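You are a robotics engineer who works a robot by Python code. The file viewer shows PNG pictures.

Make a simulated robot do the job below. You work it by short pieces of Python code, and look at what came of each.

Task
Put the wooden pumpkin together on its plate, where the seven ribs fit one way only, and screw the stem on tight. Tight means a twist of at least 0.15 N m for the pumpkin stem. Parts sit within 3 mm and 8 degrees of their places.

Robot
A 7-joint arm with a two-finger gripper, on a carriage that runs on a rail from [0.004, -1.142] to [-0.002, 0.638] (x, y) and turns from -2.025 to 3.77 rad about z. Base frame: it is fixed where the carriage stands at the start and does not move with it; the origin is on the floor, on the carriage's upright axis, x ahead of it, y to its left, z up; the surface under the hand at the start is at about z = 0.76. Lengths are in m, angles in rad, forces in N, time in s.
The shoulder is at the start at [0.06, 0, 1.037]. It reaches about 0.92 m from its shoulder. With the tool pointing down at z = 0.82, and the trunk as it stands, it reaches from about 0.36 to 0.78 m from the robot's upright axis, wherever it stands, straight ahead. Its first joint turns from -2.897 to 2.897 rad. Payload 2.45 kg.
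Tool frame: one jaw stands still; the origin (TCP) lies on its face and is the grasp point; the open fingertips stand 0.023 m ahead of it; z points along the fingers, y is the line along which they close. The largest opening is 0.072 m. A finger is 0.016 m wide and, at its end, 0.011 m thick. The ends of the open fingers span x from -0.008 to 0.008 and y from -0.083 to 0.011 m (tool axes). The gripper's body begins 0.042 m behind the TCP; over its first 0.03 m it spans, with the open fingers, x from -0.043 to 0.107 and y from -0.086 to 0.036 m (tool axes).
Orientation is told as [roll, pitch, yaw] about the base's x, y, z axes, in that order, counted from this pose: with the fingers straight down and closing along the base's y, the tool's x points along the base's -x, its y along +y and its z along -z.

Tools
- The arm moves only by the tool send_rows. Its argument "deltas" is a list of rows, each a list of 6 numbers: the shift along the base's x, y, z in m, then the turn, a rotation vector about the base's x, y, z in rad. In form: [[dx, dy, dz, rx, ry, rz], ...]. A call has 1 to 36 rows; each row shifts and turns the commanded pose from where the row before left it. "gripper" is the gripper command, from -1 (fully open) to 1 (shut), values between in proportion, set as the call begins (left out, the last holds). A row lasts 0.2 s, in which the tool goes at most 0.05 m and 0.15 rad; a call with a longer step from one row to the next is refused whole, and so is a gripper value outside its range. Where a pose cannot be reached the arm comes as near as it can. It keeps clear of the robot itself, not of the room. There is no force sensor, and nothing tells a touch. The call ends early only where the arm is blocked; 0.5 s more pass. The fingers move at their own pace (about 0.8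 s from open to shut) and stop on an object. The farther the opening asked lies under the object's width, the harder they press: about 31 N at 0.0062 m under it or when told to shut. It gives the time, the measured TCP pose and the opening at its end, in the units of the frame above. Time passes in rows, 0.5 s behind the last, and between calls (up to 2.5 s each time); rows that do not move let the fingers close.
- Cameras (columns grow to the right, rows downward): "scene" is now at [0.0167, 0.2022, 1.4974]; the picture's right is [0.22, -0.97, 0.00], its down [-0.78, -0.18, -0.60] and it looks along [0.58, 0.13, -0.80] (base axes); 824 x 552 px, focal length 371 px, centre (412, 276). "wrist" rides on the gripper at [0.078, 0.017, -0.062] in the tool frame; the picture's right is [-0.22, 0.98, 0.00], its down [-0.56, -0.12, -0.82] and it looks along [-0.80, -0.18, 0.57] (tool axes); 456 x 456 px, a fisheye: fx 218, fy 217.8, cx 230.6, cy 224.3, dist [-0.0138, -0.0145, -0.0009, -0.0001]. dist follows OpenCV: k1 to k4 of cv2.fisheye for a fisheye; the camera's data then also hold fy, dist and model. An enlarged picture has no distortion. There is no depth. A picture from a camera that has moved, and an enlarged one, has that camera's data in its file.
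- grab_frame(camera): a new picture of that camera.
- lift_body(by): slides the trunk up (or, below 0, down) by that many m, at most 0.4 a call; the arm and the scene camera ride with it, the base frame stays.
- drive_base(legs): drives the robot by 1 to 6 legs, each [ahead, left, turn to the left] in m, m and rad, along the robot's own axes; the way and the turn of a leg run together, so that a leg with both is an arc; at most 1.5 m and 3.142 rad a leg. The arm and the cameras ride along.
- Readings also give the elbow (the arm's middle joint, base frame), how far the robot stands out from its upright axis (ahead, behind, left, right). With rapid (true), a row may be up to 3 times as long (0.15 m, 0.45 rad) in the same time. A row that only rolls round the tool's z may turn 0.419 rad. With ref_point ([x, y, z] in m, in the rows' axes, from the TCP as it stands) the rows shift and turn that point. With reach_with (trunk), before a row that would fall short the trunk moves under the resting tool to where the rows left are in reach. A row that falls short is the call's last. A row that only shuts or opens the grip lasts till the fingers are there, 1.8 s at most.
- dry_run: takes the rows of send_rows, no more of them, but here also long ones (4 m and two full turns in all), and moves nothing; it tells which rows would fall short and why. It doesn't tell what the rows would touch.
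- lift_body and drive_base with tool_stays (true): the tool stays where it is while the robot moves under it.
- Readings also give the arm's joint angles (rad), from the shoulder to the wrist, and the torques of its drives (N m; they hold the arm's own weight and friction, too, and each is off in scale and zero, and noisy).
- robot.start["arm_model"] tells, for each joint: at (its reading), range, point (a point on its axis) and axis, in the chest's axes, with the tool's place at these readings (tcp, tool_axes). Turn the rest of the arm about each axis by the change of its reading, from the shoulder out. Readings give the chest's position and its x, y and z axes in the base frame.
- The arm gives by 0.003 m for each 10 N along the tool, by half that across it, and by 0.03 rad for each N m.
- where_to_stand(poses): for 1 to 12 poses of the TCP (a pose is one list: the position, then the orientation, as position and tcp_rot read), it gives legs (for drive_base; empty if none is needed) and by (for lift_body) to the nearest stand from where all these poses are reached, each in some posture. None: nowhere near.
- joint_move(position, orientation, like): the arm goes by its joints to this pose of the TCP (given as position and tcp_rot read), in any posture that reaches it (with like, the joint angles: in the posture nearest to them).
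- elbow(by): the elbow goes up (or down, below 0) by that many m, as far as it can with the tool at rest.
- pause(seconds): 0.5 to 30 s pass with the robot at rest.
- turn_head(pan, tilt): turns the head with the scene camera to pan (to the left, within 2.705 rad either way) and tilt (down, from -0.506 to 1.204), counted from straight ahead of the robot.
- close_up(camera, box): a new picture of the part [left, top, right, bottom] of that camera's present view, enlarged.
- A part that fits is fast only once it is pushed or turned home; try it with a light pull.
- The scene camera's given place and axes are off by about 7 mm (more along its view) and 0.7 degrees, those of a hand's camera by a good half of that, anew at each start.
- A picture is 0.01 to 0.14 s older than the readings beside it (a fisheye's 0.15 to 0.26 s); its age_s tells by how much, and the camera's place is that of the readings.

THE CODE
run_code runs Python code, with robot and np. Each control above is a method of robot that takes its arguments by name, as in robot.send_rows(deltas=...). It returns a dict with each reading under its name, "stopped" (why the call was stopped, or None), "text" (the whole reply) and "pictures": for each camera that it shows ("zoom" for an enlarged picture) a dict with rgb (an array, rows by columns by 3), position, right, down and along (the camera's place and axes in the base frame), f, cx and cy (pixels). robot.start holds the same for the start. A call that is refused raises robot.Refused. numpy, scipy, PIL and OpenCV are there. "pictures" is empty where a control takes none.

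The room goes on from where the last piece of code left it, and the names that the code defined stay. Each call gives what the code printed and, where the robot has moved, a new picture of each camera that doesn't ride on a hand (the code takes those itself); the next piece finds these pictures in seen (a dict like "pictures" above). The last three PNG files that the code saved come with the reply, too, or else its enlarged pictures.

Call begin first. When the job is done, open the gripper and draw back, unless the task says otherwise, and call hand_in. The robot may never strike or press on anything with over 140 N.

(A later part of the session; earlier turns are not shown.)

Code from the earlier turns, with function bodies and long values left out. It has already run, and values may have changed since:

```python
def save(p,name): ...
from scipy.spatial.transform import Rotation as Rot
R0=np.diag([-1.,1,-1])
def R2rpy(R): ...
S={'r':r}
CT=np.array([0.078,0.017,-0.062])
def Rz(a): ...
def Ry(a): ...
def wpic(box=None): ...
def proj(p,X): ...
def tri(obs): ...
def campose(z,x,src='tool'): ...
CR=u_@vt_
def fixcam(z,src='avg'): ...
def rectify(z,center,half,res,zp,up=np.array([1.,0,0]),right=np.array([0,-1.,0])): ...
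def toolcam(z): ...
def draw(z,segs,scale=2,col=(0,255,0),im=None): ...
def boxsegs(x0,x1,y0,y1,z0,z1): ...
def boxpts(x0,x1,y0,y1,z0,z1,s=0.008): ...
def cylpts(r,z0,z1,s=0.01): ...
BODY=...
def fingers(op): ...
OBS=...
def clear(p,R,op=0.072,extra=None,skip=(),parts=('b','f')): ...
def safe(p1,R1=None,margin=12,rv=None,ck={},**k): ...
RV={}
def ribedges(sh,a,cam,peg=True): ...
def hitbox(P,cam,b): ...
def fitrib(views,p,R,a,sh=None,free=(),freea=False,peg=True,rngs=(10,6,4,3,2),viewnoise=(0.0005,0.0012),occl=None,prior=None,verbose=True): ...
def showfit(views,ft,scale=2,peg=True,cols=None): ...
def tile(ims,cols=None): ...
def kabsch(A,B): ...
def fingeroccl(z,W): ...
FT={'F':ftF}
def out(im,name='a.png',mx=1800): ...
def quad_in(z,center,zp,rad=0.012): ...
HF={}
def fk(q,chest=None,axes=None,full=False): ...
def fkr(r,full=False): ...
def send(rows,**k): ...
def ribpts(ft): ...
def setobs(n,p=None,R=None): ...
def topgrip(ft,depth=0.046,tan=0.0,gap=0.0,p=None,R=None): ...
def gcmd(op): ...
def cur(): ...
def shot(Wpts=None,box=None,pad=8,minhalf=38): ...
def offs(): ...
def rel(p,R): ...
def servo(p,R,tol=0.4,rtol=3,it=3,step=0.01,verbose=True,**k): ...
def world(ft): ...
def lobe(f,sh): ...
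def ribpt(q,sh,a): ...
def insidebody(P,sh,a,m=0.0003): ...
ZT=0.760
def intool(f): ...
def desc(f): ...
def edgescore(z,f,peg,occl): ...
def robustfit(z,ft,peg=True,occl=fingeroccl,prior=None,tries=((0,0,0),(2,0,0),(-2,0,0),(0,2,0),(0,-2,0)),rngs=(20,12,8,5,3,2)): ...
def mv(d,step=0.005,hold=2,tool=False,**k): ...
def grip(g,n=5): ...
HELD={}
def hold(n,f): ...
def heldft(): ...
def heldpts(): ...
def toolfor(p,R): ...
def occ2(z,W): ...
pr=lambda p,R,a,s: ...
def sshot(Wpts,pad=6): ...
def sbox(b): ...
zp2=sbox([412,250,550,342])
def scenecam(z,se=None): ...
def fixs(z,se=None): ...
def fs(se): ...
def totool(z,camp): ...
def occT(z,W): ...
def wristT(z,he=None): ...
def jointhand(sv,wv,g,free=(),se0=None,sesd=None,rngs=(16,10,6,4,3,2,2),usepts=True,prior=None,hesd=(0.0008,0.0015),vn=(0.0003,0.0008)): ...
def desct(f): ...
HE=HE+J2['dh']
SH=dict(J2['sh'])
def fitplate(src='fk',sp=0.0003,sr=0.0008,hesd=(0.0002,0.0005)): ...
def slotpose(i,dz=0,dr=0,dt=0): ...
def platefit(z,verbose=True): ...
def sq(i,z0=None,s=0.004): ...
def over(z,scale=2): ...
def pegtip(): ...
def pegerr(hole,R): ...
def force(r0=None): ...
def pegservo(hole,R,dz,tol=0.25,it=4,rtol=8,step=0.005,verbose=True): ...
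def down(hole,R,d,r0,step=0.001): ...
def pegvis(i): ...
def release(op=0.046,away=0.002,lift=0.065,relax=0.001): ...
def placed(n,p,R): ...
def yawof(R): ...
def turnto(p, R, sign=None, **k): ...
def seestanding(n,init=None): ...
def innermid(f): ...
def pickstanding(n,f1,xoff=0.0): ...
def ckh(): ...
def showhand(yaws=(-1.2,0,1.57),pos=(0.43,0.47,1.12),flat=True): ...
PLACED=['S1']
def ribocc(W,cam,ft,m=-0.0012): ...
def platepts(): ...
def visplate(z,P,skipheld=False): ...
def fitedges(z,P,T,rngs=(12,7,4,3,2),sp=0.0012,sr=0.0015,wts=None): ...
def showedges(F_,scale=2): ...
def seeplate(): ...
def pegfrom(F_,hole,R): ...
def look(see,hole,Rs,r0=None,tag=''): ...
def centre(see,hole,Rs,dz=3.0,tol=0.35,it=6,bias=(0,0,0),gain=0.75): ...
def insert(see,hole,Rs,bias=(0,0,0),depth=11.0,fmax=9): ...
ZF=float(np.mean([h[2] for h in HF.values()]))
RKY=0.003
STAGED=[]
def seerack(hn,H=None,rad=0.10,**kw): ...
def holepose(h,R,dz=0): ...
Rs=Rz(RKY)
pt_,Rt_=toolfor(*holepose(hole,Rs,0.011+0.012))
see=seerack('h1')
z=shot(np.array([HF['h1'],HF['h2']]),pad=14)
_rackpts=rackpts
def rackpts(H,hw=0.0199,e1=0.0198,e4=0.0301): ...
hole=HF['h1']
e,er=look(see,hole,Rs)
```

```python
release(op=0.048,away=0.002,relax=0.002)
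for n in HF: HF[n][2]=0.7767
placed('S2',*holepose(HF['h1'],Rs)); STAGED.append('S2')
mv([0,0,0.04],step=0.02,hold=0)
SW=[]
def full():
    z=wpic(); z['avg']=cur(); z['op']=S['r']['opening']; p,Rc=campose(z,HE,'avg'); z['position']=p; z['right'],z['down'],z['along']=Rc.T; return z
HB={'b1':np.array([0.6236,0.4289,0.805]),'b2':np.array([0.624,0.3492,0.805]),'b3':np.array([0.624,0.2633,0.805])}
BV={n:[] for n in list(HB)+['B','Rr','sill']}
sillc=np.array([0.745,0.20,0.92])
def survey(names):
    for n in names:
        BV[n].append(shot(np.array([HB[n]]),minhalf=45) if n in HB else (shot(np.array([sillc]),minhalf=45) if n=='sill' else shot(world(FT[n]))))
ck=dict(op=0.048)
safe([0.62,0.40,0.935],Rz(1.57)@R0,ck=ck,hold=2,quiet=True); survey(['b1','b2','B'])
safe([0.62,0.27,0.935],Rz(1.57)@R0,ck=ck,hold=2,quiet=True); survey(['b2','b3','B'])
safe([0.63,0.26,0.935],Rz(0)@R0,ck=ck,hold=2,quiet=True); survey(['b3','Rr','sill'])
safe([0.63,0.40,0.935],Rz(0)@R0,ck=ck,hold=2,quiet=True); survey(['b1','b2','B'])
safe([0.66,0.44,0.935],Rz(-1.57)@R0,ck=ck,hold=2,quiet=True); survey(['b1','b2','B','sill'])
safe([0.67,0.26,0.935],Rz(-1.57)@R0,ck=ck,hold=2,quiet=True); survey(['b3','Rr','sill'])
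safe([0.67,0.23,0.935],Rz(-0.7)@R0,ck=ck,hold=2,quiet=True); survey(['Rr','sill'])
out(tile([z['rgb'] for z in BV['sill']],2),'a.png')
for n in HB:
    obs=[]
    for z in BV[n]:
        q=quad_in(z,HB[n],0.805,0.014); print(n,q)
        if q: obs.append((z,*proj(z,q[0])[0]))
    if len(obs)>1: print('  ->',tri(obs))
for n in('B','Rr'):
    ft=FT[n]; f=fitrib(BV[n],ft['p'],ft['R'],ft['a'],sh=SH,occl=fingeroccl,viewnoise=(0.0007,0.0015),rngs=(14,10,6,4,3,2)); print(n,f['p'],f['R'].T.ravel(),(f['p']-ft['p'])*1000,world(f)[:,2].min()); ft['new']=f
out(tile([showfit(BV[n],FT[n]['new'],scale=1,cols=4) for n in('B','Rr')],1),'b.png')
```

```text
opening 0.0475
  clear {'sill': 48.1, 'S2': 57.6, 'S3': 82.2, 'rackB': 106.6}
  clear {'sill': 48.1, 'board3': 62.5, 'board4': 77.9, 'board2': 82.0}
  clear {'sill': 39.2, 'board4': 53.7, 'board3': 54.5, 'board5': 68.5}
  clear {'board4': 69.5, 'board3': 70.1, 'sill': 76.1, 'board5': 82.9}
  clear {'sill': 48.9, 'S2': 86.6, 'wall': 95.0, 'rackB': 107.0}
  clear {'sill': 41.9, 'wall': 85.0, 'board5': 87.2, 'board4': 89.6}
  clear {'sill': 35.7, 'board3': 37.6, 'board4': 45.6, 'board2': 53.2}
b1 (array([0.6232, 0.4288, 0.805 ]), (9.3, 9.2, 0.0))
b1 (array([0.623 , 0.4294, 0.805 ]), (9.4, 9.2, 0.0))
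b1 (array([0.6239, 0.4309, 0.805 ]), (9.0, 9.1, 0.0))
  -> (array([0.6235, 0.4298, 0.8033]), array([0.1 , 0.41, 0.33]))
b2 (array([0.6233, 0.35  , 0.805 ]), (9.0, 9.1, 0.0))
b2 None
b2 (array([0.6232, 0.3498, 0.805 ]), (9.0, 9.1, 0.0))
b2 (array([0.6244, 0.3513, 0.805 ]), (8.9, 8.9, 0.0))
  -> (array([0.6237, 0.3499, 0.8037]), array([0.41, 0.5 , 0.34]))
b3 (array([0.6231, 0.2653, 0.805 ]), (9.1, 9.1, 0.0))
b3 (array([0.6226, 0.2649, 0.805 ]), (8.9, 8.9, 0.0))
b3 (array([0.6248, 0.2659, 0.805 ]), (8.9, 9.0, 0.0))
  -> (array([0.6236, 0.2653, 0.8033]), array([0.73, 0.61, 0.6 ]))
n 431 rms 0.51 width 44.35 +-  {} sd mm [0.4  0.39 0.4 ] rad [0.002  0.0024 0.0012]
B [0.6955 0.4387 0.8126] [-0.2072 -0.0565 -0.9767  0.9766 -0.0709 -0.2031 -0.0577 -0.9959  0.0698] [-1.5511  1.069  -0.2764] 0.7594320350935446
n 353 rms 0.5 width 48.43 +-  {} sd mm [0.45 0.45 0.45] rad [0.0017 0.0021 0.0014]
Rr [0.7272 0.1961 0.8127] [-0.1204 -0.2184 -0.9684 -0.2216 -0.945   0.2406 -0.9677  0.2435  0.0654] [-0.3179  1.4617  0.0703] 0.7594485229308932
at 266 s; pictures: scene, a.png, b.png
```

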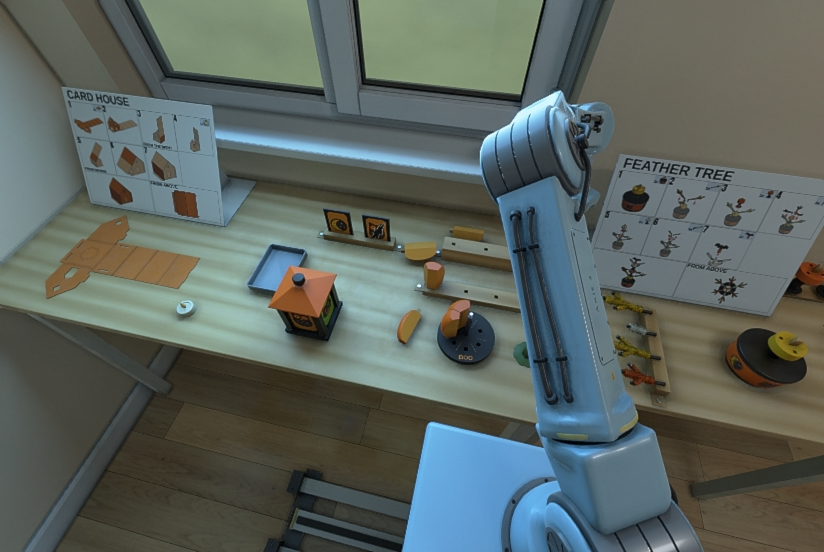

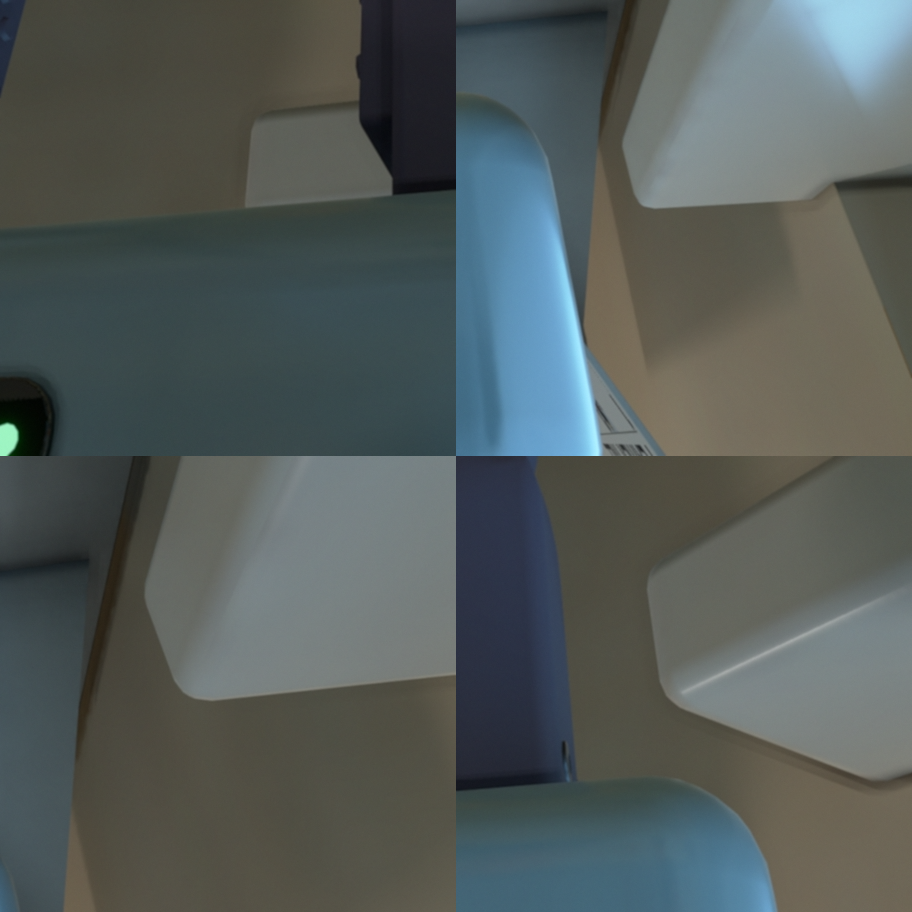

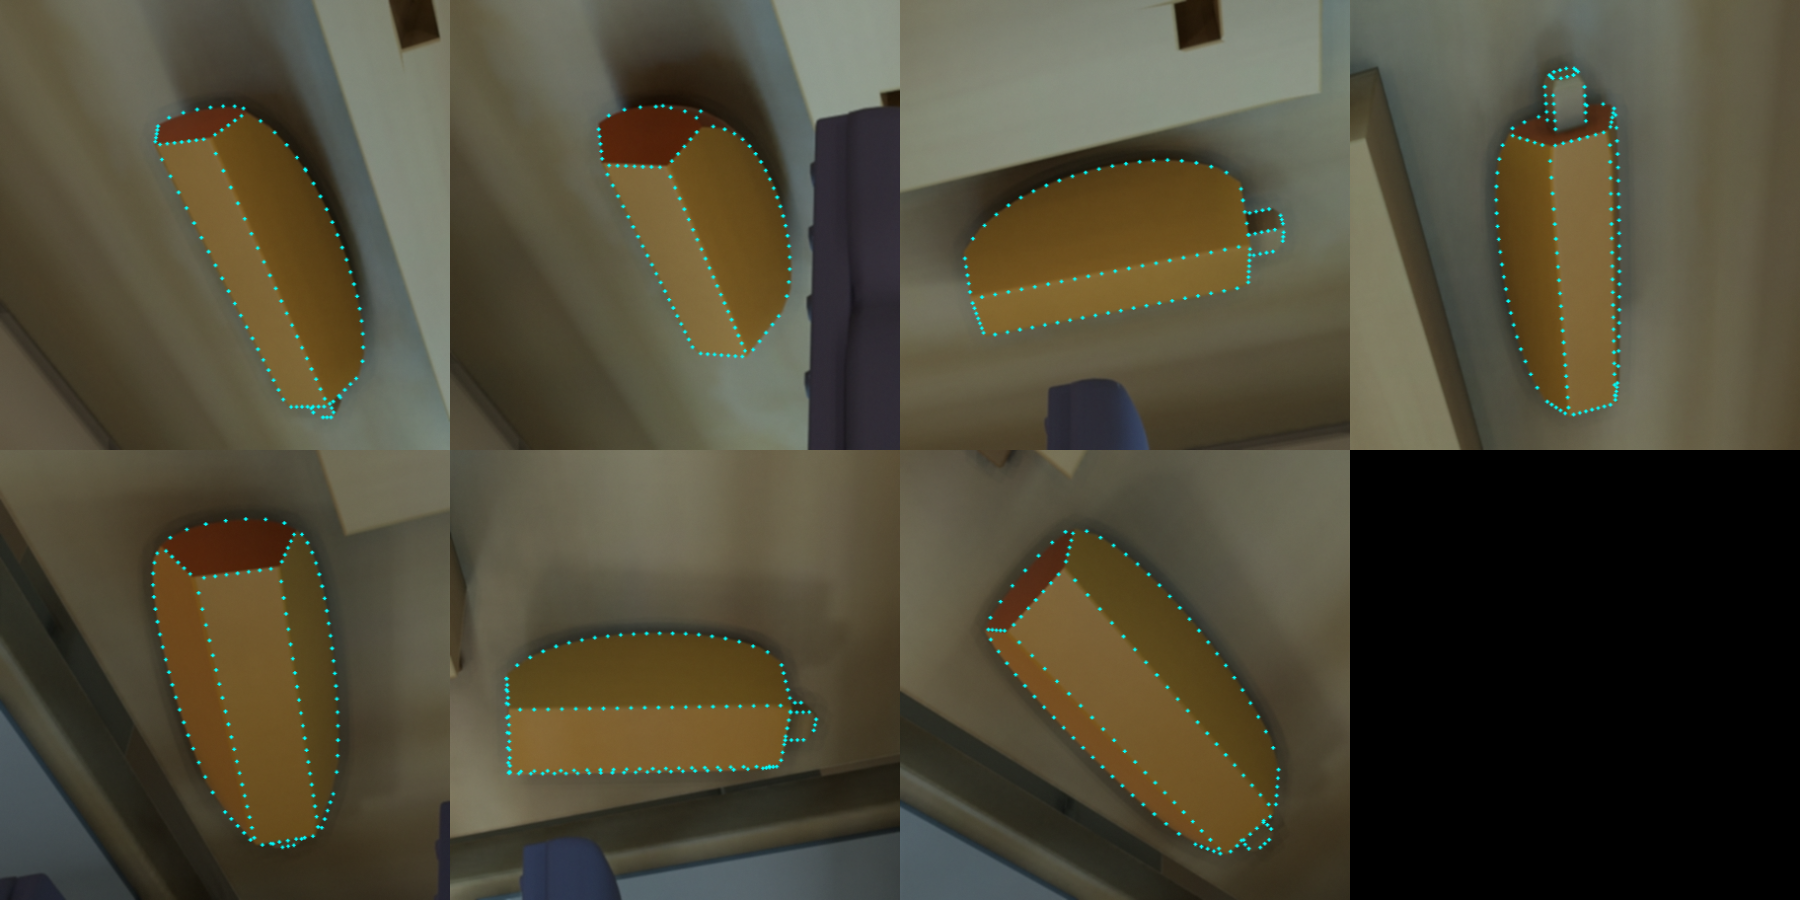

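```python
sl=BV['sill']
print('sill bottom',tri([(sl[0],254,119),(sl[1],167,143),(sl[2],146,139),(sl[3],193,122)]))
print('sill top',tri([(sl[1],184,205),(sl[2],187,239),(sl[3],212,242)]))
for n in('B','Rr'): setobs(n,FT[n]['new']['p'],FT[n]['new']['R'])
HB={'b1':np.array([0.6235,0.4298,0.8035]),'b2':np.array([0.6236,0.3502,0.8035]),'b3':np.array([0.6237,0.2651,0.8035])}
ims=[rectify(z,HB[n],0.04,0.0002,0.8035) for n in('b1','b3') for z in BV[n]]
out(tile(ims,3),'b.png')
safe([0.55,0.33,1.02],Rz(0)@R0,quiet=True,gripper=-1)
ims=[]
for yaw in(0.0,1.57):
    safe([0.44,0.52,1.03],Ry(0.75)@Rz(yaw)@R0,hold=2,quiet=True)
    p,R=cur(); W=np.vstack([BODY,fingers(0.072)])@R.T+p; zs=fixs(sshot(W,pad=4))
    segs=boxsegs(-.043,.043,-.086,.036,-.075,-.042)+boxsegs(.043,.107,-.01,.045,-.10,-.042)+[[[r_*np.cos(t),r_*np.sin(t),z_] for t in np.linspace(0,2*np.pi,30)] for r_,z_ in((.048,-.075),(.048,-.11),(.048,-.14),(.065,-.14),(.065,-.18),(.065,-.24))]
    ims.append(draw(zs,[np.array(s_)@R.T+p for s_ in segs],scale=2)[:,350:1300])
out(tile(ims,2),'a.png')
```

```text
sill bottom (array([0.7418, 0.2015, 0.9013]), array([1.28, 1.19, 0.63, 0.76]))
sill top (array([0.7419, 0.2028, 0.9265]), array([0.67, 0.76, 0.31]))
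  clear {'sill': 46.9, 'board3': 48.6, 'board2': 51.8, 'board4': 54.9}
  clear {'S2': 146.7, 'lantern': 147.7, 'S3': 150.7, 'rod': 151.0}
  clear {'S2': 105.4, 'S3': 128.7, 'lantern': 136.4, 'S1': 137.9}
at 272 s; pictures: scene, b.png, a.png
```

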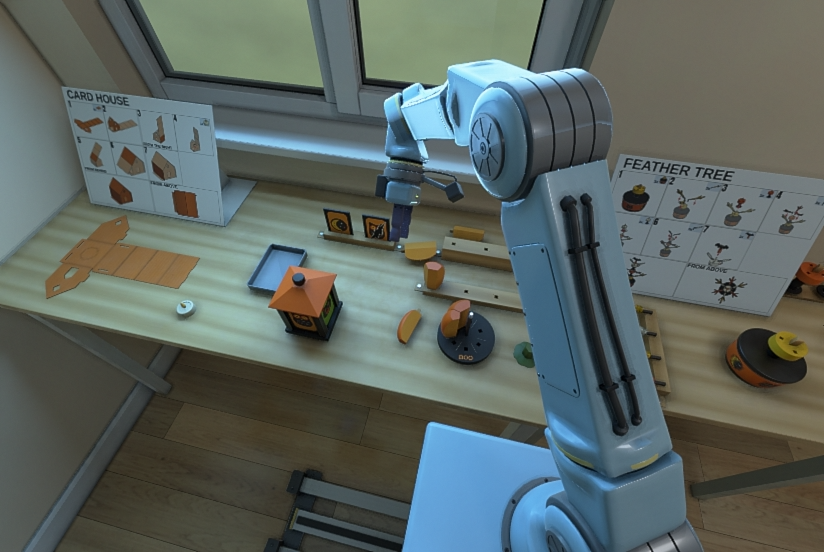

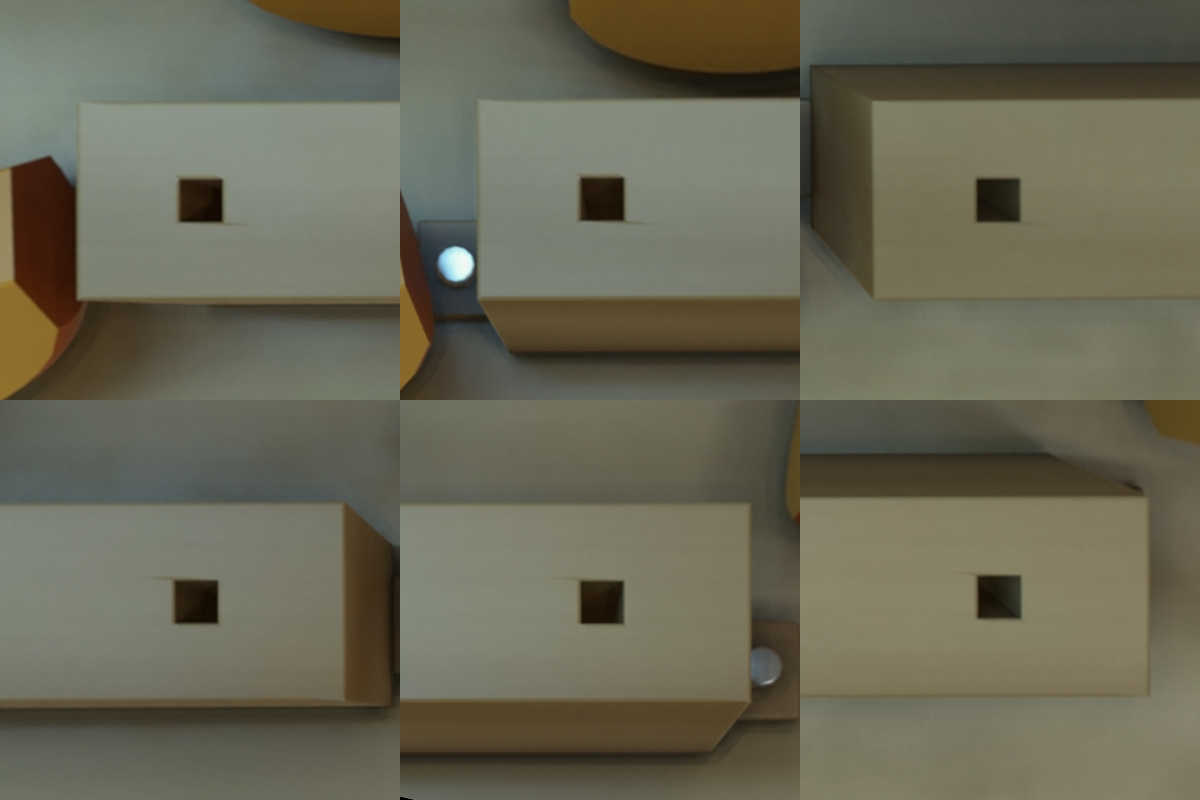

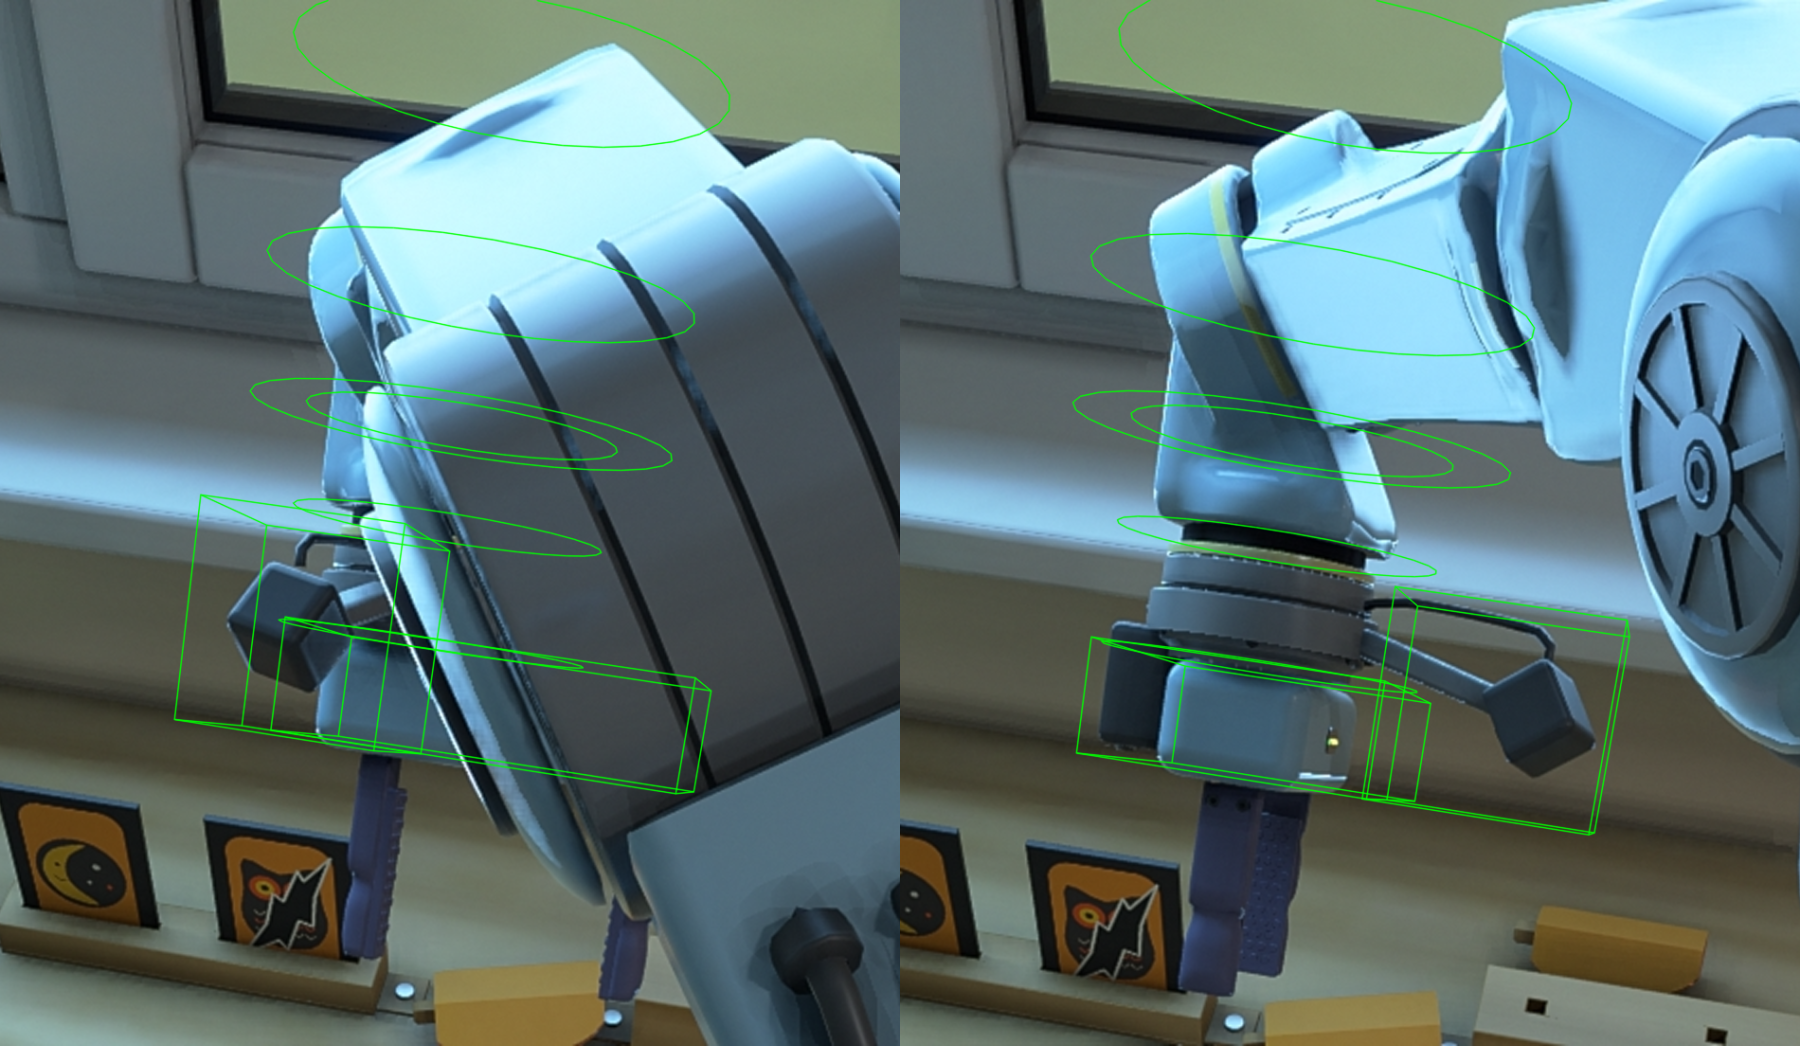

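```python
BODY=np.vstack([boxpts(-.025,.025,-.088,.022,-.075,-.042,.006),boxpts(-.044,-.025,-.022,.022,-.085,-.043,.007),boxpts(.066,.107,0,.038,-.098,-.048),boxpts(.03,.066,0,.025,-.10,-.065),cylpts(0.037,-.11,-.075),cylpts(0.045,-.14,-.11),cylpts(0.055,-.22,-.14,.012)])
def fingers(op): return np.vstack([boxpts(-.008,.008,0,.011,.0,.023,.004),boxpts(-.0095,.0095,0,.0125,-.042,0,.005),boxpts(-.008,.008,-op-.011,-op,0,.023,.004),boxpts(-.0095,.0095,-op-.014,-op,-.042,0,.005)])
OBS['sill']=(0.740,0.95,0.198,1.5,0.899,0.932); OBS['rackB']=(0.6035,0.6437,0.2348,0.4547,ZT,0.8037); OBS['rackF']=(0.488,0.529,0.209,0.479,ZT,0.777); OBS['plate']=(0.336,0.459,0.303,0.426,ZT,0.777)
ZT=0.7595; OBS['table']=(0.26,0.85,-1,1.5,0.70,ZT)
def dense(ft):
    t,f=np.meshgrid(np.linspace(0,1,40),np.linspace(-1,1,21)); t=t.ravel();f=f.ravel()
    return ribpt(np.vstack([np.c_[0*t,t,f,0*t+r_] for r_ in(0,1)]+[np.c_[0*t,t,0*t+s_,(f*0.5+0.5)] for s_ in(-1,1)]),ft['sh'],ft['a'])
def sidegrip(ft,rho,beta,s,zc=0.036,tipclear=0.003,gap=0.0,maxdepth=0.016):
    # rib frame: approach d, closing y, lean toward the rib's top
    d=np.array([np.cos(rho),np.sin(rho),0]); y=s*np.array([-np.sin(rho),np.cos(rho),0]); zt=np.cos(beta)*d-np.sin(beta)*np.array([0,0,1.]); x=np.cross(y,zt)
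    P=dense(ft); yy=P@y; w=yy.max()-yy.min(); m=(yy<yy.min()+1e-4); m2=yy>yy.max()-1e-4
    pc=P[m].mean(0) if m.sum()<m2.sum() else P[m2].mean(0); pc=pc.copy(); pc[2]=zc   # the point contact
    c=pc+y*(yy.max()+gap-pc@y); Rr=np.c_[x,y,zt]; R=ft['R']@Rr; p=ft['p']+ft['R']@c-R[:,2]*0.023   # fingertip at the contact
    low=(fingers(w+0.008)@R.T+p)[:,2].min(); dep=min(maxdepth,(low-ZT-tipclear)/-R[2,2])
    return p+R[:,2]*dep,R,w,dep
def top3(c,k=3): return {n:round(v*1000,1) for n,v in sorted(c.items(),key=lambda a:a[1])[:k]}
for n in('B','Rr','L'):
    ft=FT[n]; a=ft['a']; res=[]
    for s in(1,-1):
        for rho in np.r_[-a,a,np.radians([-15,-8,0,8,12,16])]:
            for beta in np.radians([0,10,15,20,25,30,40]):
                p,R,w,dep=sidegrip(ft,rho,beta,s,gap=0.002)
                c=clear(p,R,op=w+0.007,skip=(n,'table')); c['tableB']=clear(p,R,parts='b',skip=[k for k in OBS if k!='table'])['table']
                camtop=(ft['R'].T@R[:,0])[2]>0
                if min(c.values())>0.004 and dep>0.002: res.append((camtop,round(np.degrees(rho)),round(np.degrees(beta)),round(w*1000,1),round(dep*1000,1),top3(c)))
    print(n)
    for r_ in res:
        if (r_[0] and r_[2]>=10) or r_[2]>=30: print('  ',r_)
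```

```text
B
   (np.True_, 8, 10, np.float64(36.7), np.float64(5.5), {'rackB': 7.7, 'sill': 12.5, 'L': 47.1})
   (np.True_, 8, 15, np.float64(36.7), np.float64(4.8), {'rackB': 7.6, 'sill': 13.5, 'L': 53.4})
   (np.True_, 8, 20, np.float64(36.7), np.float64(4.2), {'rackB': 4.3, 'sill': 14.1, 'tableB': 47.5})
   (np.True_, 12, 10, np.float64(36.2), np.float64(8.9), {'rackB': 6.4, 'sill': 23.3, 'L': 42.0})
   (np.True_, 12, 15, np.float64(36.2), np.float64(8.3), {'rackB': 6.3, 'sill': 24.0, 'L': 48.3})
   (np.True_, 16, 10, np.float64(35.6), np.float64(8.0), {'rackB': 4.3, 'sill': 28.5, 'L': 40.7})
   (np.True_, 16, 15, np.float64(35.6), np.float64(7.4), {'rackB': 4.2, 'sill': 27.0, 'L': 47.2})
Rr
   (np.False_, -8, 30, np.float64(40.0), np.float64(2.6), {'board2': 5.2, 'board3': 5.2, 'board4': 5.2})
   (np.True_, -8, 10, np.float64(40.0), np.float64(5.5), {'board1': 5.9, 'board2': 5.9, 'board3': 5.9})
   (np.True_, -8, 15, np.float64(40.0), np.float64(4.8), {'board1': 7.4, 'board2': 7.4, 'board3': 7.4})
L
   (np.False_, 8, 30, np.float64(59.0), np.float64(6.7), {'rackB': 4.6, 'cards': 7.5, 'sill': 11.3})
   (np.True_, 8, 10, np.float64(59.0), np.float64(8.3), {'cards': 25.1, 'rackB': 28.0, 'S2': 28.2})
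   (np.True_, 8, 15, np.float64(59.0), np.float64(7.7), {'rackB': 18.6, 'S2': 28.8, 'cards': 29.9})
   (np.True_, 8, 20, np.float64(59.0), np.float64(7.1), {'rackB': 8.8, 'S2': 29.3, 'cards': 35.3})
   (np.True_, 12, 10, np.float64(58.3), np.float64(13.5), {'S2': 18.2, 'rackB': 22.9, 'cards': 26.1})
   (np.True_, 12, 15, np.float64(58.3), np.float64(13.0), {'rackB': 13.4, 'S2': 18.9, 'cards': 30.8})
   (np.True_, 16, 10, np.float64(57.3), 16.0, {'S2': 10.6, 'rackB': 20.5, 'cards': 26.4})
   (np.True_, 16, 15, np.float64(57.3), 16.0, {'rackB': 10.5, 'S2': 11.0, 'cards': 30.8})
at 272 s; pictures: none, as the robot has not moved
```

```python
ims=[]
for yaw in(2.9,):
    safe([0.44,0.55,1.08],Ry(0.70)@Rz(yaw)@R0,hold=2,quiet=True)
    p,R=cur(); W=np.vstack([boxpts(-.044,.1,-.09,.04,-.14,0.023,0.2)])@R.T+p; zs=fixs(sshot(W,pad=0))
    segs=boxsegs(-.024,.024,-.080,.020,-.075,-.042)+[[[r_*np.cos(t),r_*np.sin(t),z_] for t in np.linspace(0,2*np.pi,30)] for r_,z_ in((.037,-.08),(.037,-.11),(.045,-.12),(.045,-.14))]
    ims.append(draw(zs,[np.array(s_)@R.T+p for s_ in segs],scale=2))
out(tile(ims,1),'a.png')
zf=toolcam(wpic()); 
segs=[[np.array(s_[j])*(1-t)+np.array(s_[j+1])*t for j in range(len(s_)-1) for t in np.linspace(0,1,10)] for s_ in boxsegs(-.024,.024,-.080,.020,-.075,-.042)]
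out(draw(zf,segs,scale=3),'b.png')
```

```text
clear {'lantern': 105.8, 'S2': 111.0, 'S3': 152.7, 'cards': 157.7}
at 275 s; pictures: scene, a.png, b.png
```

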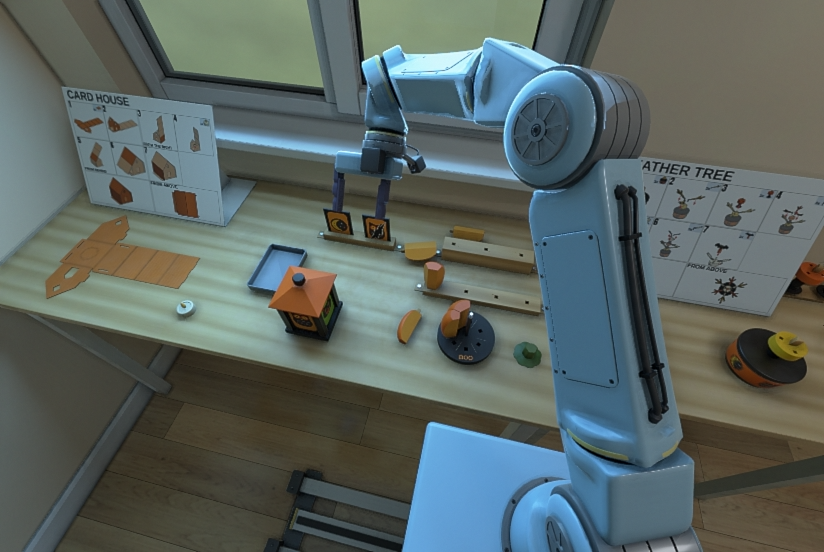

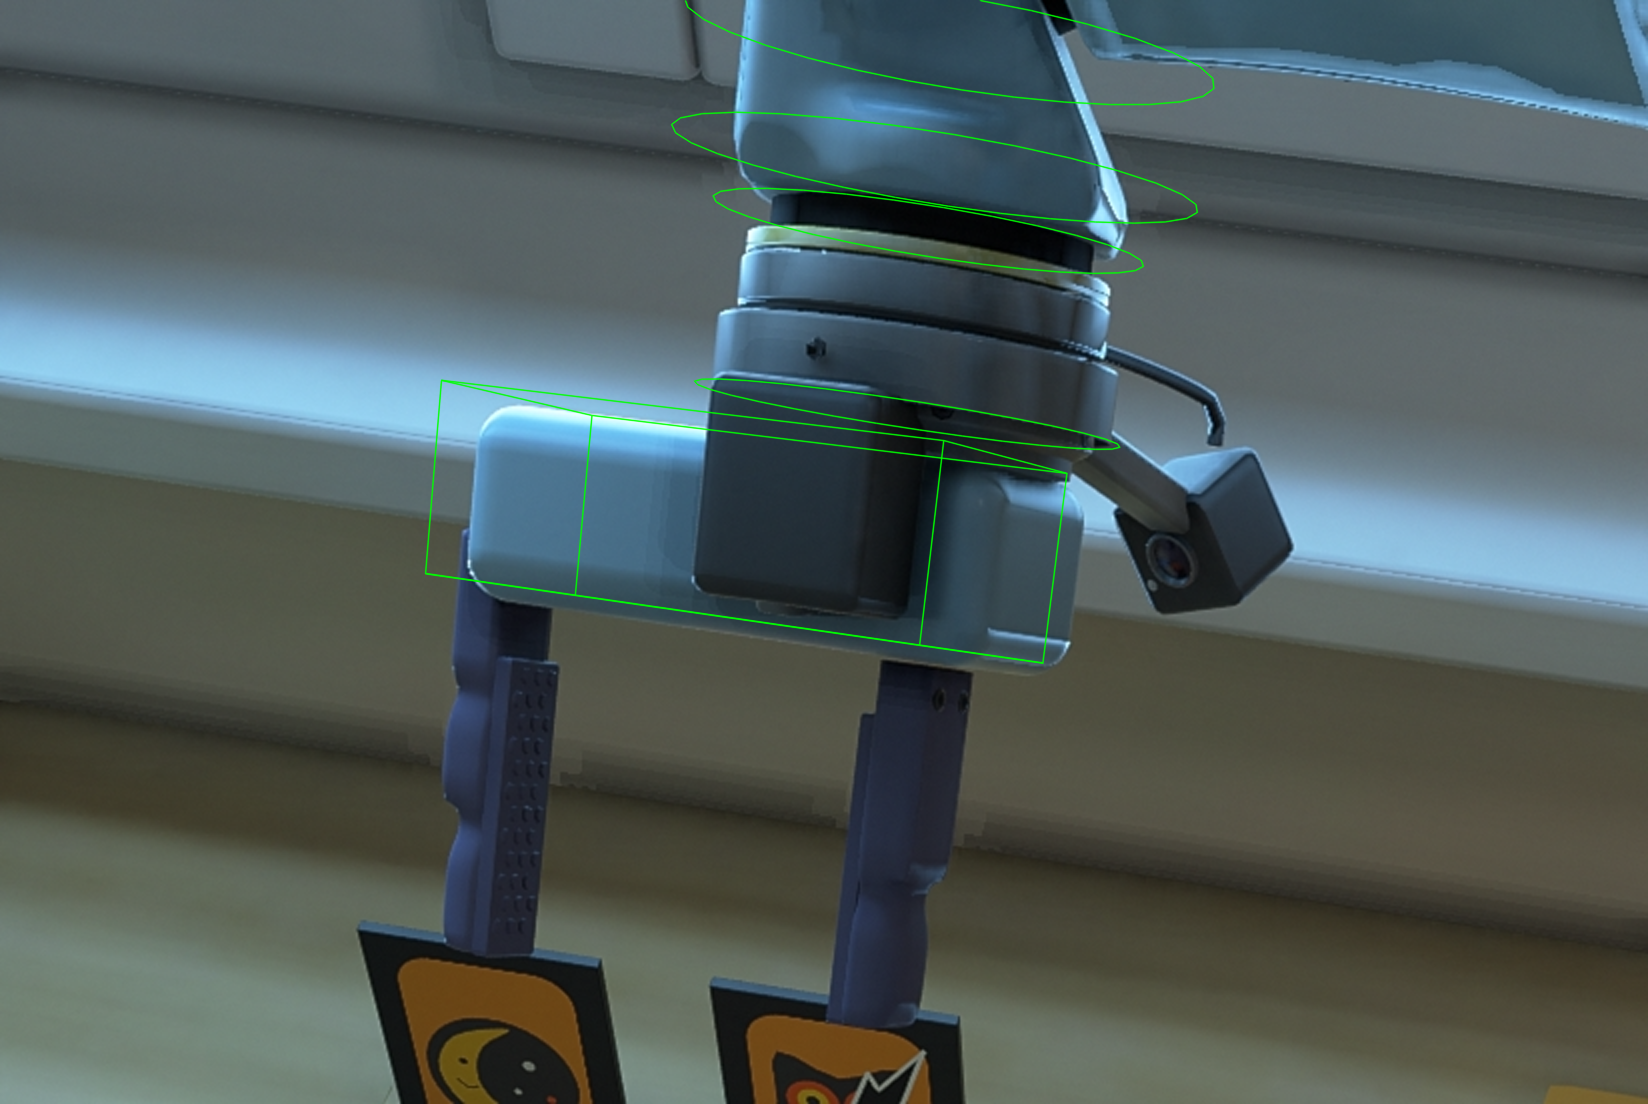

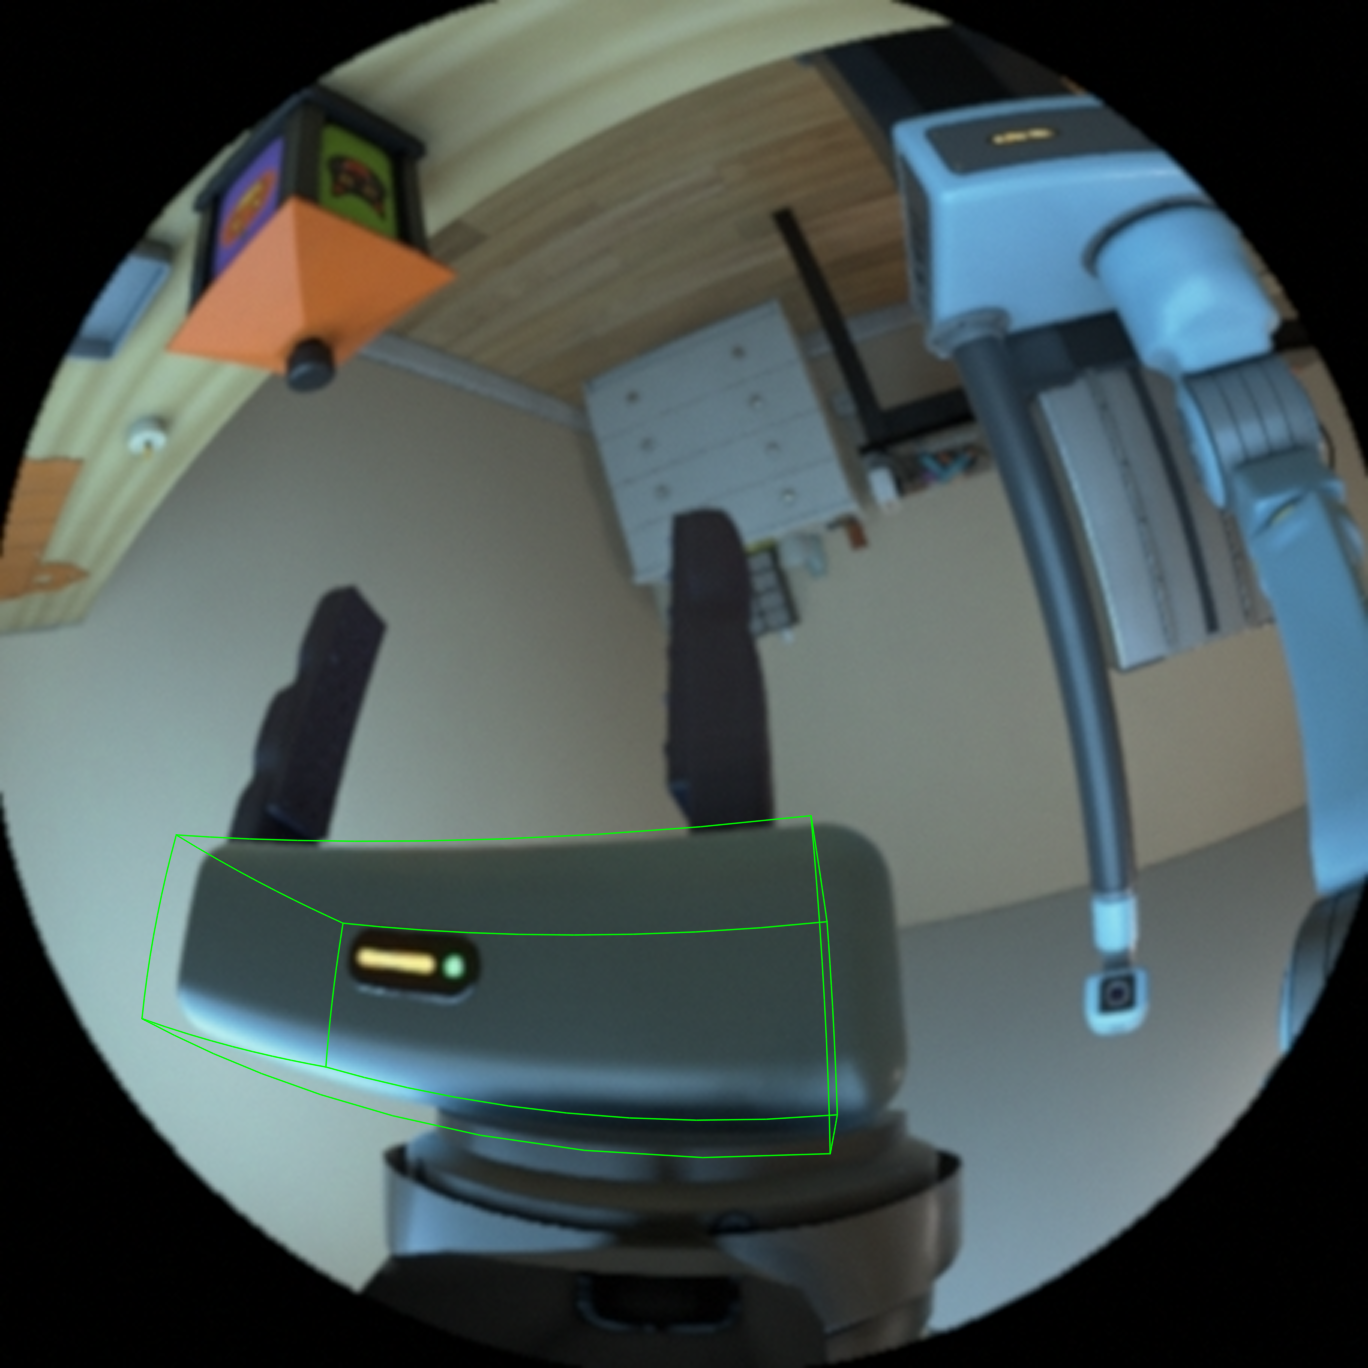

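```python
BODY=np.vstack([boxpts(-.024,.024,-.076,.027,-.074,-.042,.006),boxpts(-.044,-.024,-.018,.018,-.083,-.044,.007),boxpts(.066,.107,0,.038,-.098,-.048),boxpts(.03,.066,0,.025,-.10,-.065),cylpts(0.036,-.11,-.075),cylpts(0.041,-.14,-.11),cylpts(0.052,-.22,-.14,.012)])
ft=FT['B']
for rho in (10,12,14):
  for beta in (10,14):
    for s in (1,-1):
        p,R,w,dep=sidegrip(ft,np.radians(rho),np.radians(beta),s,gap=0.0025)
        if (ft['R'].T@R[:,0])[2]<0: continue
        print(rho,beta,s,p,R2rpy(R),w,dep)
        for dz,dx in((0,0),(0.01,0),(0.02,-0.001),(0.03,-0.003),(0.04,-0.005),(0.05,-0.01),(0.07,-0.02),(0.10,-0.02)):
            print('    ',dz,top3(clear(p+[dx,0,dz],R,op=0.052,skip=('B',))))
```

```text
10 10 -1 [0.6634 0.4    0.7879] [ 0.0305 -0.1045  1.5076] 0.03645003070039367 0.007339224787231329
     0 {'table': 2.8, 'rackB': 6.6, 'sill': 21.3}
     0.01 {'rackB': 6.6, 'table': 12.8, 'sill': 21.7}
     0.02 {'rackB': 6.6, 'sill': 17.4, 'table': 22.8}
     0.03 {'rackB': 4.6, 'sill': 7.4, 'table': 32.8}
     0.04 {'sill': 2.5, 'rackB': 2.8, 'table': 42.8}
     0.05 {'sill': 7.5, 'rackB': 10.8, 'table': 52.8}
     0.07 {'sill': 17.5, 'rackB': 30.5, 'L': 65.8}
     0.1 {'sill': 18.3, 'rackB': 60.5, 'L': 85.5}
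10 14 -1 [0.6633 0.3988 0.7882] [ 0.0308 -0.1743  1.5054] 0.03645003070039367 0.0068500680088473855
     0 {'table': 2.8, 'rackB': 6.5, 'sill': 22.0}
     0.01 {'rackB': 6.5, 'table': 12.8, 'sill': 22.3}
     0.02 {'rackB': 6.4, 'sill': 16.1, 'table': 22.8}
     0.03 {'rackB': 4.7, 'sill': 6.2, 'table': 32.8}
     0.04 {'rackB': 2.8, 'sill': 2.9, 'table': 42.8}
     0.05 {'sill': 7.9, 'rackB': 10.8, 'table': 52.8}
     0.07 {'sill': 17.9, 'rackB': 30.5, 'L': 66.1}
     0.1 {'sill': 18.5, 'rackB': 60.5, 'L': 86.1}
12 10 -1 [0.6628 0.4002 0.7863] [-0.0045 -0.1046  1.5137] 0.036203522938574643 0.008890652661088563
     0 {'table': 3.0, 'rackB': 5.9, 'sill': 26.7}
     0.01 {'rackB': 6.1, 'table': 13.0, 'sill': 26.3}
     0.02 {'rackB': 5.3, 'sill': 16.4, 'table': 23.0}
     0.03 {'rackB': 4.8, 'sill': 7.3, 'table': 33.0}
     0.04 {'rackB': 2.9, 'sill': 5.7, 'table': 43.0}
     0.05 {'rackB': 8.8, 'sill': 10.6, 'table': 53.0}
     0.07 {'sill': 20.4, 'rackB': 28.8, 'L': 64.7}
     0.1 {'sill': 20.4, 'rackB': 58.8, 'L': 83.9}
12 14 -1 [0.6628 0.3991 0.7866] [-0.0045 -0.1744  1.514 ] 0.036203522938574643 0.0084168049294736
     0 {'table': 3.0, 'rackB': 5.8, 'sill': 27.3}
     0.01 {'rackB': 5.9, 'table': 13.0, 'sill': 25.1}
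     0.02 {'rackB': 5.2, 'sill': 15.2, 'table': 23.0}
     0.03 {'rackB': 4.8, 'sill': 6.5, 'table': 33.0}
     0.04 {'rackB': 3.0, 'sill': 6.0, 'table': 43.0}
     0.05 {'rackB': 8.8, 'sill': 10.9, 'table': 53.0}
     0.07 {'sill': 20.6, 'rackB': 28.8, 'L': 64.8}
     0.1 {'sill': 20.6, 'rackB': 58.8, 'L': 84.4}
14 10 -1 [0.6623 0.4001 0.7866] [-0.0395 -0.1045  1.5197] 0.03591290676078016 0.0084109048092981
     0 {'table': 3.0, 'rackB': 4.8, 'sill': 32.0}
     0.01 {'rackB': 5.3, 'table': 13.0, 'sill': 23.7}
     0.02 {'rackB': 4.9, 'sill': 14.2, 'table': 23.0}
     0.03 {'rackB': 4.8, 'sill': 7.7, 'table': 33.0}
     0.04 {'rackB': 3.3, 'sill': 8.7, 'table': 43.0}
     0.05 {'rackB': 8.8, 'sill': 13.2, 'table': 53.0}
     0.07 {'sill': 22.5, 'rackB': 28.8, 'L': 64.8}
     0.1 {'sill': 22.6, 'rackB': 58.8, 'L': 83.9}
14 14 -1 [0.6623 0.3991 0.787 ] [-0.0399 -0.1743  1.5225] 0.03591290676078016 0.007932296844735195
     0 {'table': 3.0, 'rackB': 4.7, 'sill': 32.4}
     0.01 {'rackB': 5.2, 'table': 13.0, 'sill': 22.5}
     0.02 {'rackB': 4.8, 'sill': 13.2, 'table': 23.0}
     0.03 {'rackB': 4.8, 'sill': 7.6, 'table': 33.0}
     0.04 {'rackB': 3.3, 'sill': 9.1, 'table': 43.0}
     0.05 {'rackB': 8.8, 'sill': 13.6, 'table': 53.0}
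     0.07 {'sill': 22.8, 'rackB': 28.8, 'L': 65.0}
     0.1 {'sill': 23.1, 'rackB': 58.8, 'L': 84.5}
at 275 s; pictures: none, as the robot has not moved
```

```python
def seqrows(poses,start=None):
    p,R=start or S['cmd']; rows=[]
    for q,Q in poses:
        rows.append(list(map(float,np.r_[np.array(q)-p,Rot.from_matrix(Q@R.T).as_rotvec()]))); p,R=np.array(q),Q
    return rows
pB,RB,wB,_=sidegrip(FT['B'],np.radians(13),np.radians(12),-1,gap=0.0025)
ft=FT['B']; ptB=RB.T@(ft['p']-pB); RtB=RB.T@ft['R']
def tool4(pt,Rt,p,R): Rr=R@Rt.T; return p-Rr@pt,Rr
for hn,h in list(HB.items())+[(k,HF[k]) for k in('h2','h3','h4')]:
    for k in range(4):
        pi_,Ri_=tool4(ptB,RtB,*holepose(h,Rz(k*np.pi/2)))
        c=clear(pi_,Ri_,op=0.05,skip=('B',))
        if min(c.values())>0.0: print(hn,k,pi_,Ri_[:,2],top3(c))
```

```text
b2 0 [0.6255 0.326  0.8425] [ 0.9531  0.22   -0.2079] {'rackB': 25.3, 'stem': 27.8, 'S3': 33.2}
b3 0 [0.6256 0.2409 0.8425] [ 0.9531  0.22   -0.2079] {'stem': 25.4, 'rackB': 26.2, 'tree': 27.3}
h2 1 [0.5328 0.3812 0.8157] [-0.22    0.9531 -0.2079] {'rackF': 4.8, 'rackB': 6.9, 'S3': 19.3}
at 275 s; pictures: none, as the robot has not moved
```

```python
def slerpR(Ra,Rb,t): return Rot.from_rotvec(Rot.from_matrix(Rb@Ra.T).as_rotvec()*t).as_matrix()@Ra
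for hn in('b2','b3'):
    pi_,Ri_=tool4(ptB,RtB,*holepose(HB[hn],Rz(RKY)))
    mid=np.array([0.58,0.33,1.02])
    base=[([0.52,0.42,1.02],RB),(pB+[-0.02,0,0.11],RB),(pB,RB),(pB+[-0.02,0,0.11],RB),(mid,RB)]
    for name,path in dict(direct=[(mid,Ri_)],yawfirst=[(mid,Rz(1.83)@R0),(mid,Rz(np.pi+0.23)@R0),(mid,Ri_)],other=[(mid,Rz(-0.7)@R0),(mid,Rz(-np.pi+0.23)@R0),(mid,Ri_)]).items():
        t=robot.dry_run(deltas=seqrows(base+path+[(pi_+[0,0,0.06],Ri_),(pi_,Ri_)]))['text']; print(hn,name,t)
    print(robot.where_to_stand(poses=[list(map(float,np.r_[pi_,R2rpy(Ri_)]))])['text'])
```

```text
b2 direct every row is in reach
b2 yawfirst would fall short: row 8, 9, 10 (row 8: joint 5 at its end (1 is at the shoulder); short by 0.0 m and 0.262 rad; another posture of the arm reaches the last pose; with reach_with the robot looks for a place from which the rows are in reach)
b2 other every row is in reach
legs: []
by: 0.0
b3 direct every row is in reach
b3 yawfirst would fall short: row 8, 9, 10 (row 8: joint 5 at its end (1 is at the shoulder); short by 0.0 m and 0.262 rad; another posture of the arm reaches the last pose; with reach_with the robot looks for a place from which the rows are in reach)
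b3 other every row is in reach
legs: []
by: 0.0
at 275 s; pictures: scene
```

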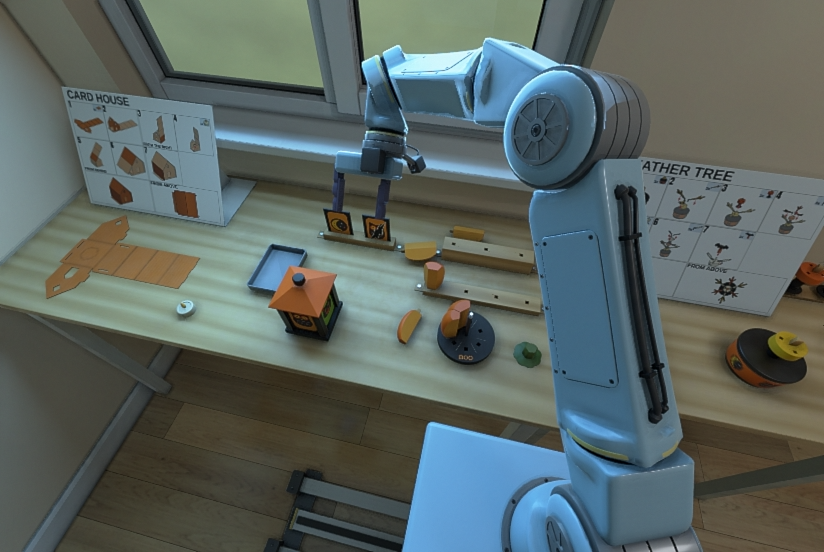

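```python
def seerib(n,extra=None):
    ft=FT[n]; tp=cur(); cam=tp[0]+tp[1]@(CT+HE[:3]); Q,D=ribedges(ft['sh'],ft['a'],ft['R'].T@(cam-ft['p']),True)
    P=ribpt(Q,ft['sh'],ft['a']); T=(ribpt(Q+1e-3*D,ft['sh'],ft['a'])-P)@ft['R'].T; T/=np.linalg.norm(T,axis=1)[:,None]; P=P@ft['R'].T+ft['p']
    vis=~fingeroccl(dict(avg=tp,op=S['r']['opening']),P)
    for b in(extra or []): vis&=~hitbox(P,cam,OBS[b])
    z=shot(world(ft)); F_=fitedges(z,P[vis],T[vis],rngs=(18,12,7,4,3,2),sp=0.0015,sr=0.002); S['F']=F_; return F_
def toolerr(F_,p,R):
    q,Q=F_['tool']; e=(q-p)*1000; er=Rot.from_matrix(Q@R.T).as_rotvec()*1000
    print('  tool err',np.round(e,1),np.round(er,1),'good %d/%d'%(F_['good'].sum(),len(F_['good'])),'x',np.round(F_['x'][:3]*1000,1)); return e,er
def track(n,wps,R,extra=None,step=0.008,maxerr=4.0):
    # follow waypoints, each time correcting the error seen at the one before
    F_=seerib(n,extra); 
    for p in wps:
        if F_['good'].mean()<0.45: out(showedges(F_)); raise RuntimeError('lost')
        mv(np.array(p)-F_['tool'][0],step=step,hold=1); F_=seerib(n,extra); e,er=toolerr(F_,p,R)
        print('     clear',top3(clear(*F_['tool'],op=S['r']['opening'],skip=(n,))))
        if np.abs(e).max()>maxerr: out(showedges(F_)); raise RuntimeError('off')
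    return F_
ck=dict(op=0.052)
safe([0.52,0.42,1.02],RB,gripper=gcmd(0.052),ck=ck,quiet=True)
safe(pB+[-0.025,0,0.11],RB,ck=ck,hold=1)
F_=track('B',[pB+[-0.02,0,0.075],pB+[-0.010,0,0.055],pB+[-0.003,0,0.045]],RB,extra=['rackB']); out(showedges(F_))
```

```text
clear {'lantern': 137.9, 'S2': 143.4, 'S3': 154.6, 'sill': 170.0}
  clear {'sill': 28.8, 'rackB': 68.8, 'B': 75.1, 'S2': 85.8}
t 279.2 p [0.6403, 0.3962, 0.893] rpy [-0.019, -0.14, 1.514] op 0.0518 q [-0.316, 0.887, -0.023, 1.431, -0.033, 0.897, -1.592] stop None
  err mm,rad [ 2.7427 -3.4265 -3.6237] [ 0.0007  0.003  -0.003 ]
  tool err [1.5 2.2 0.6] [ 0.6  5.6 -3.3] good 76/98 x [0.6 1.8 1. ]
     clear {'sill': 19.7, 'rackB': 34.5, 'L': 66.1}
  tool err [-1.2  1.   0.1] [ 0.2  4.9 -2.6] good 72/98 x [-0.3  1.9 -0.2]
     clear {'sill': 12.8, 'rackB': 14.0, 'L': 57.9}
  tool err [-1.5 -0.2  2.9] [-0.6  3.8 -0.4] good 67/94 x [-1.6  1.9  3. ]
     clear {'sill': 6.4, 'rackB': 7.6, 'table': 50.9}
at 282 s; pictures: scene, a.png
```

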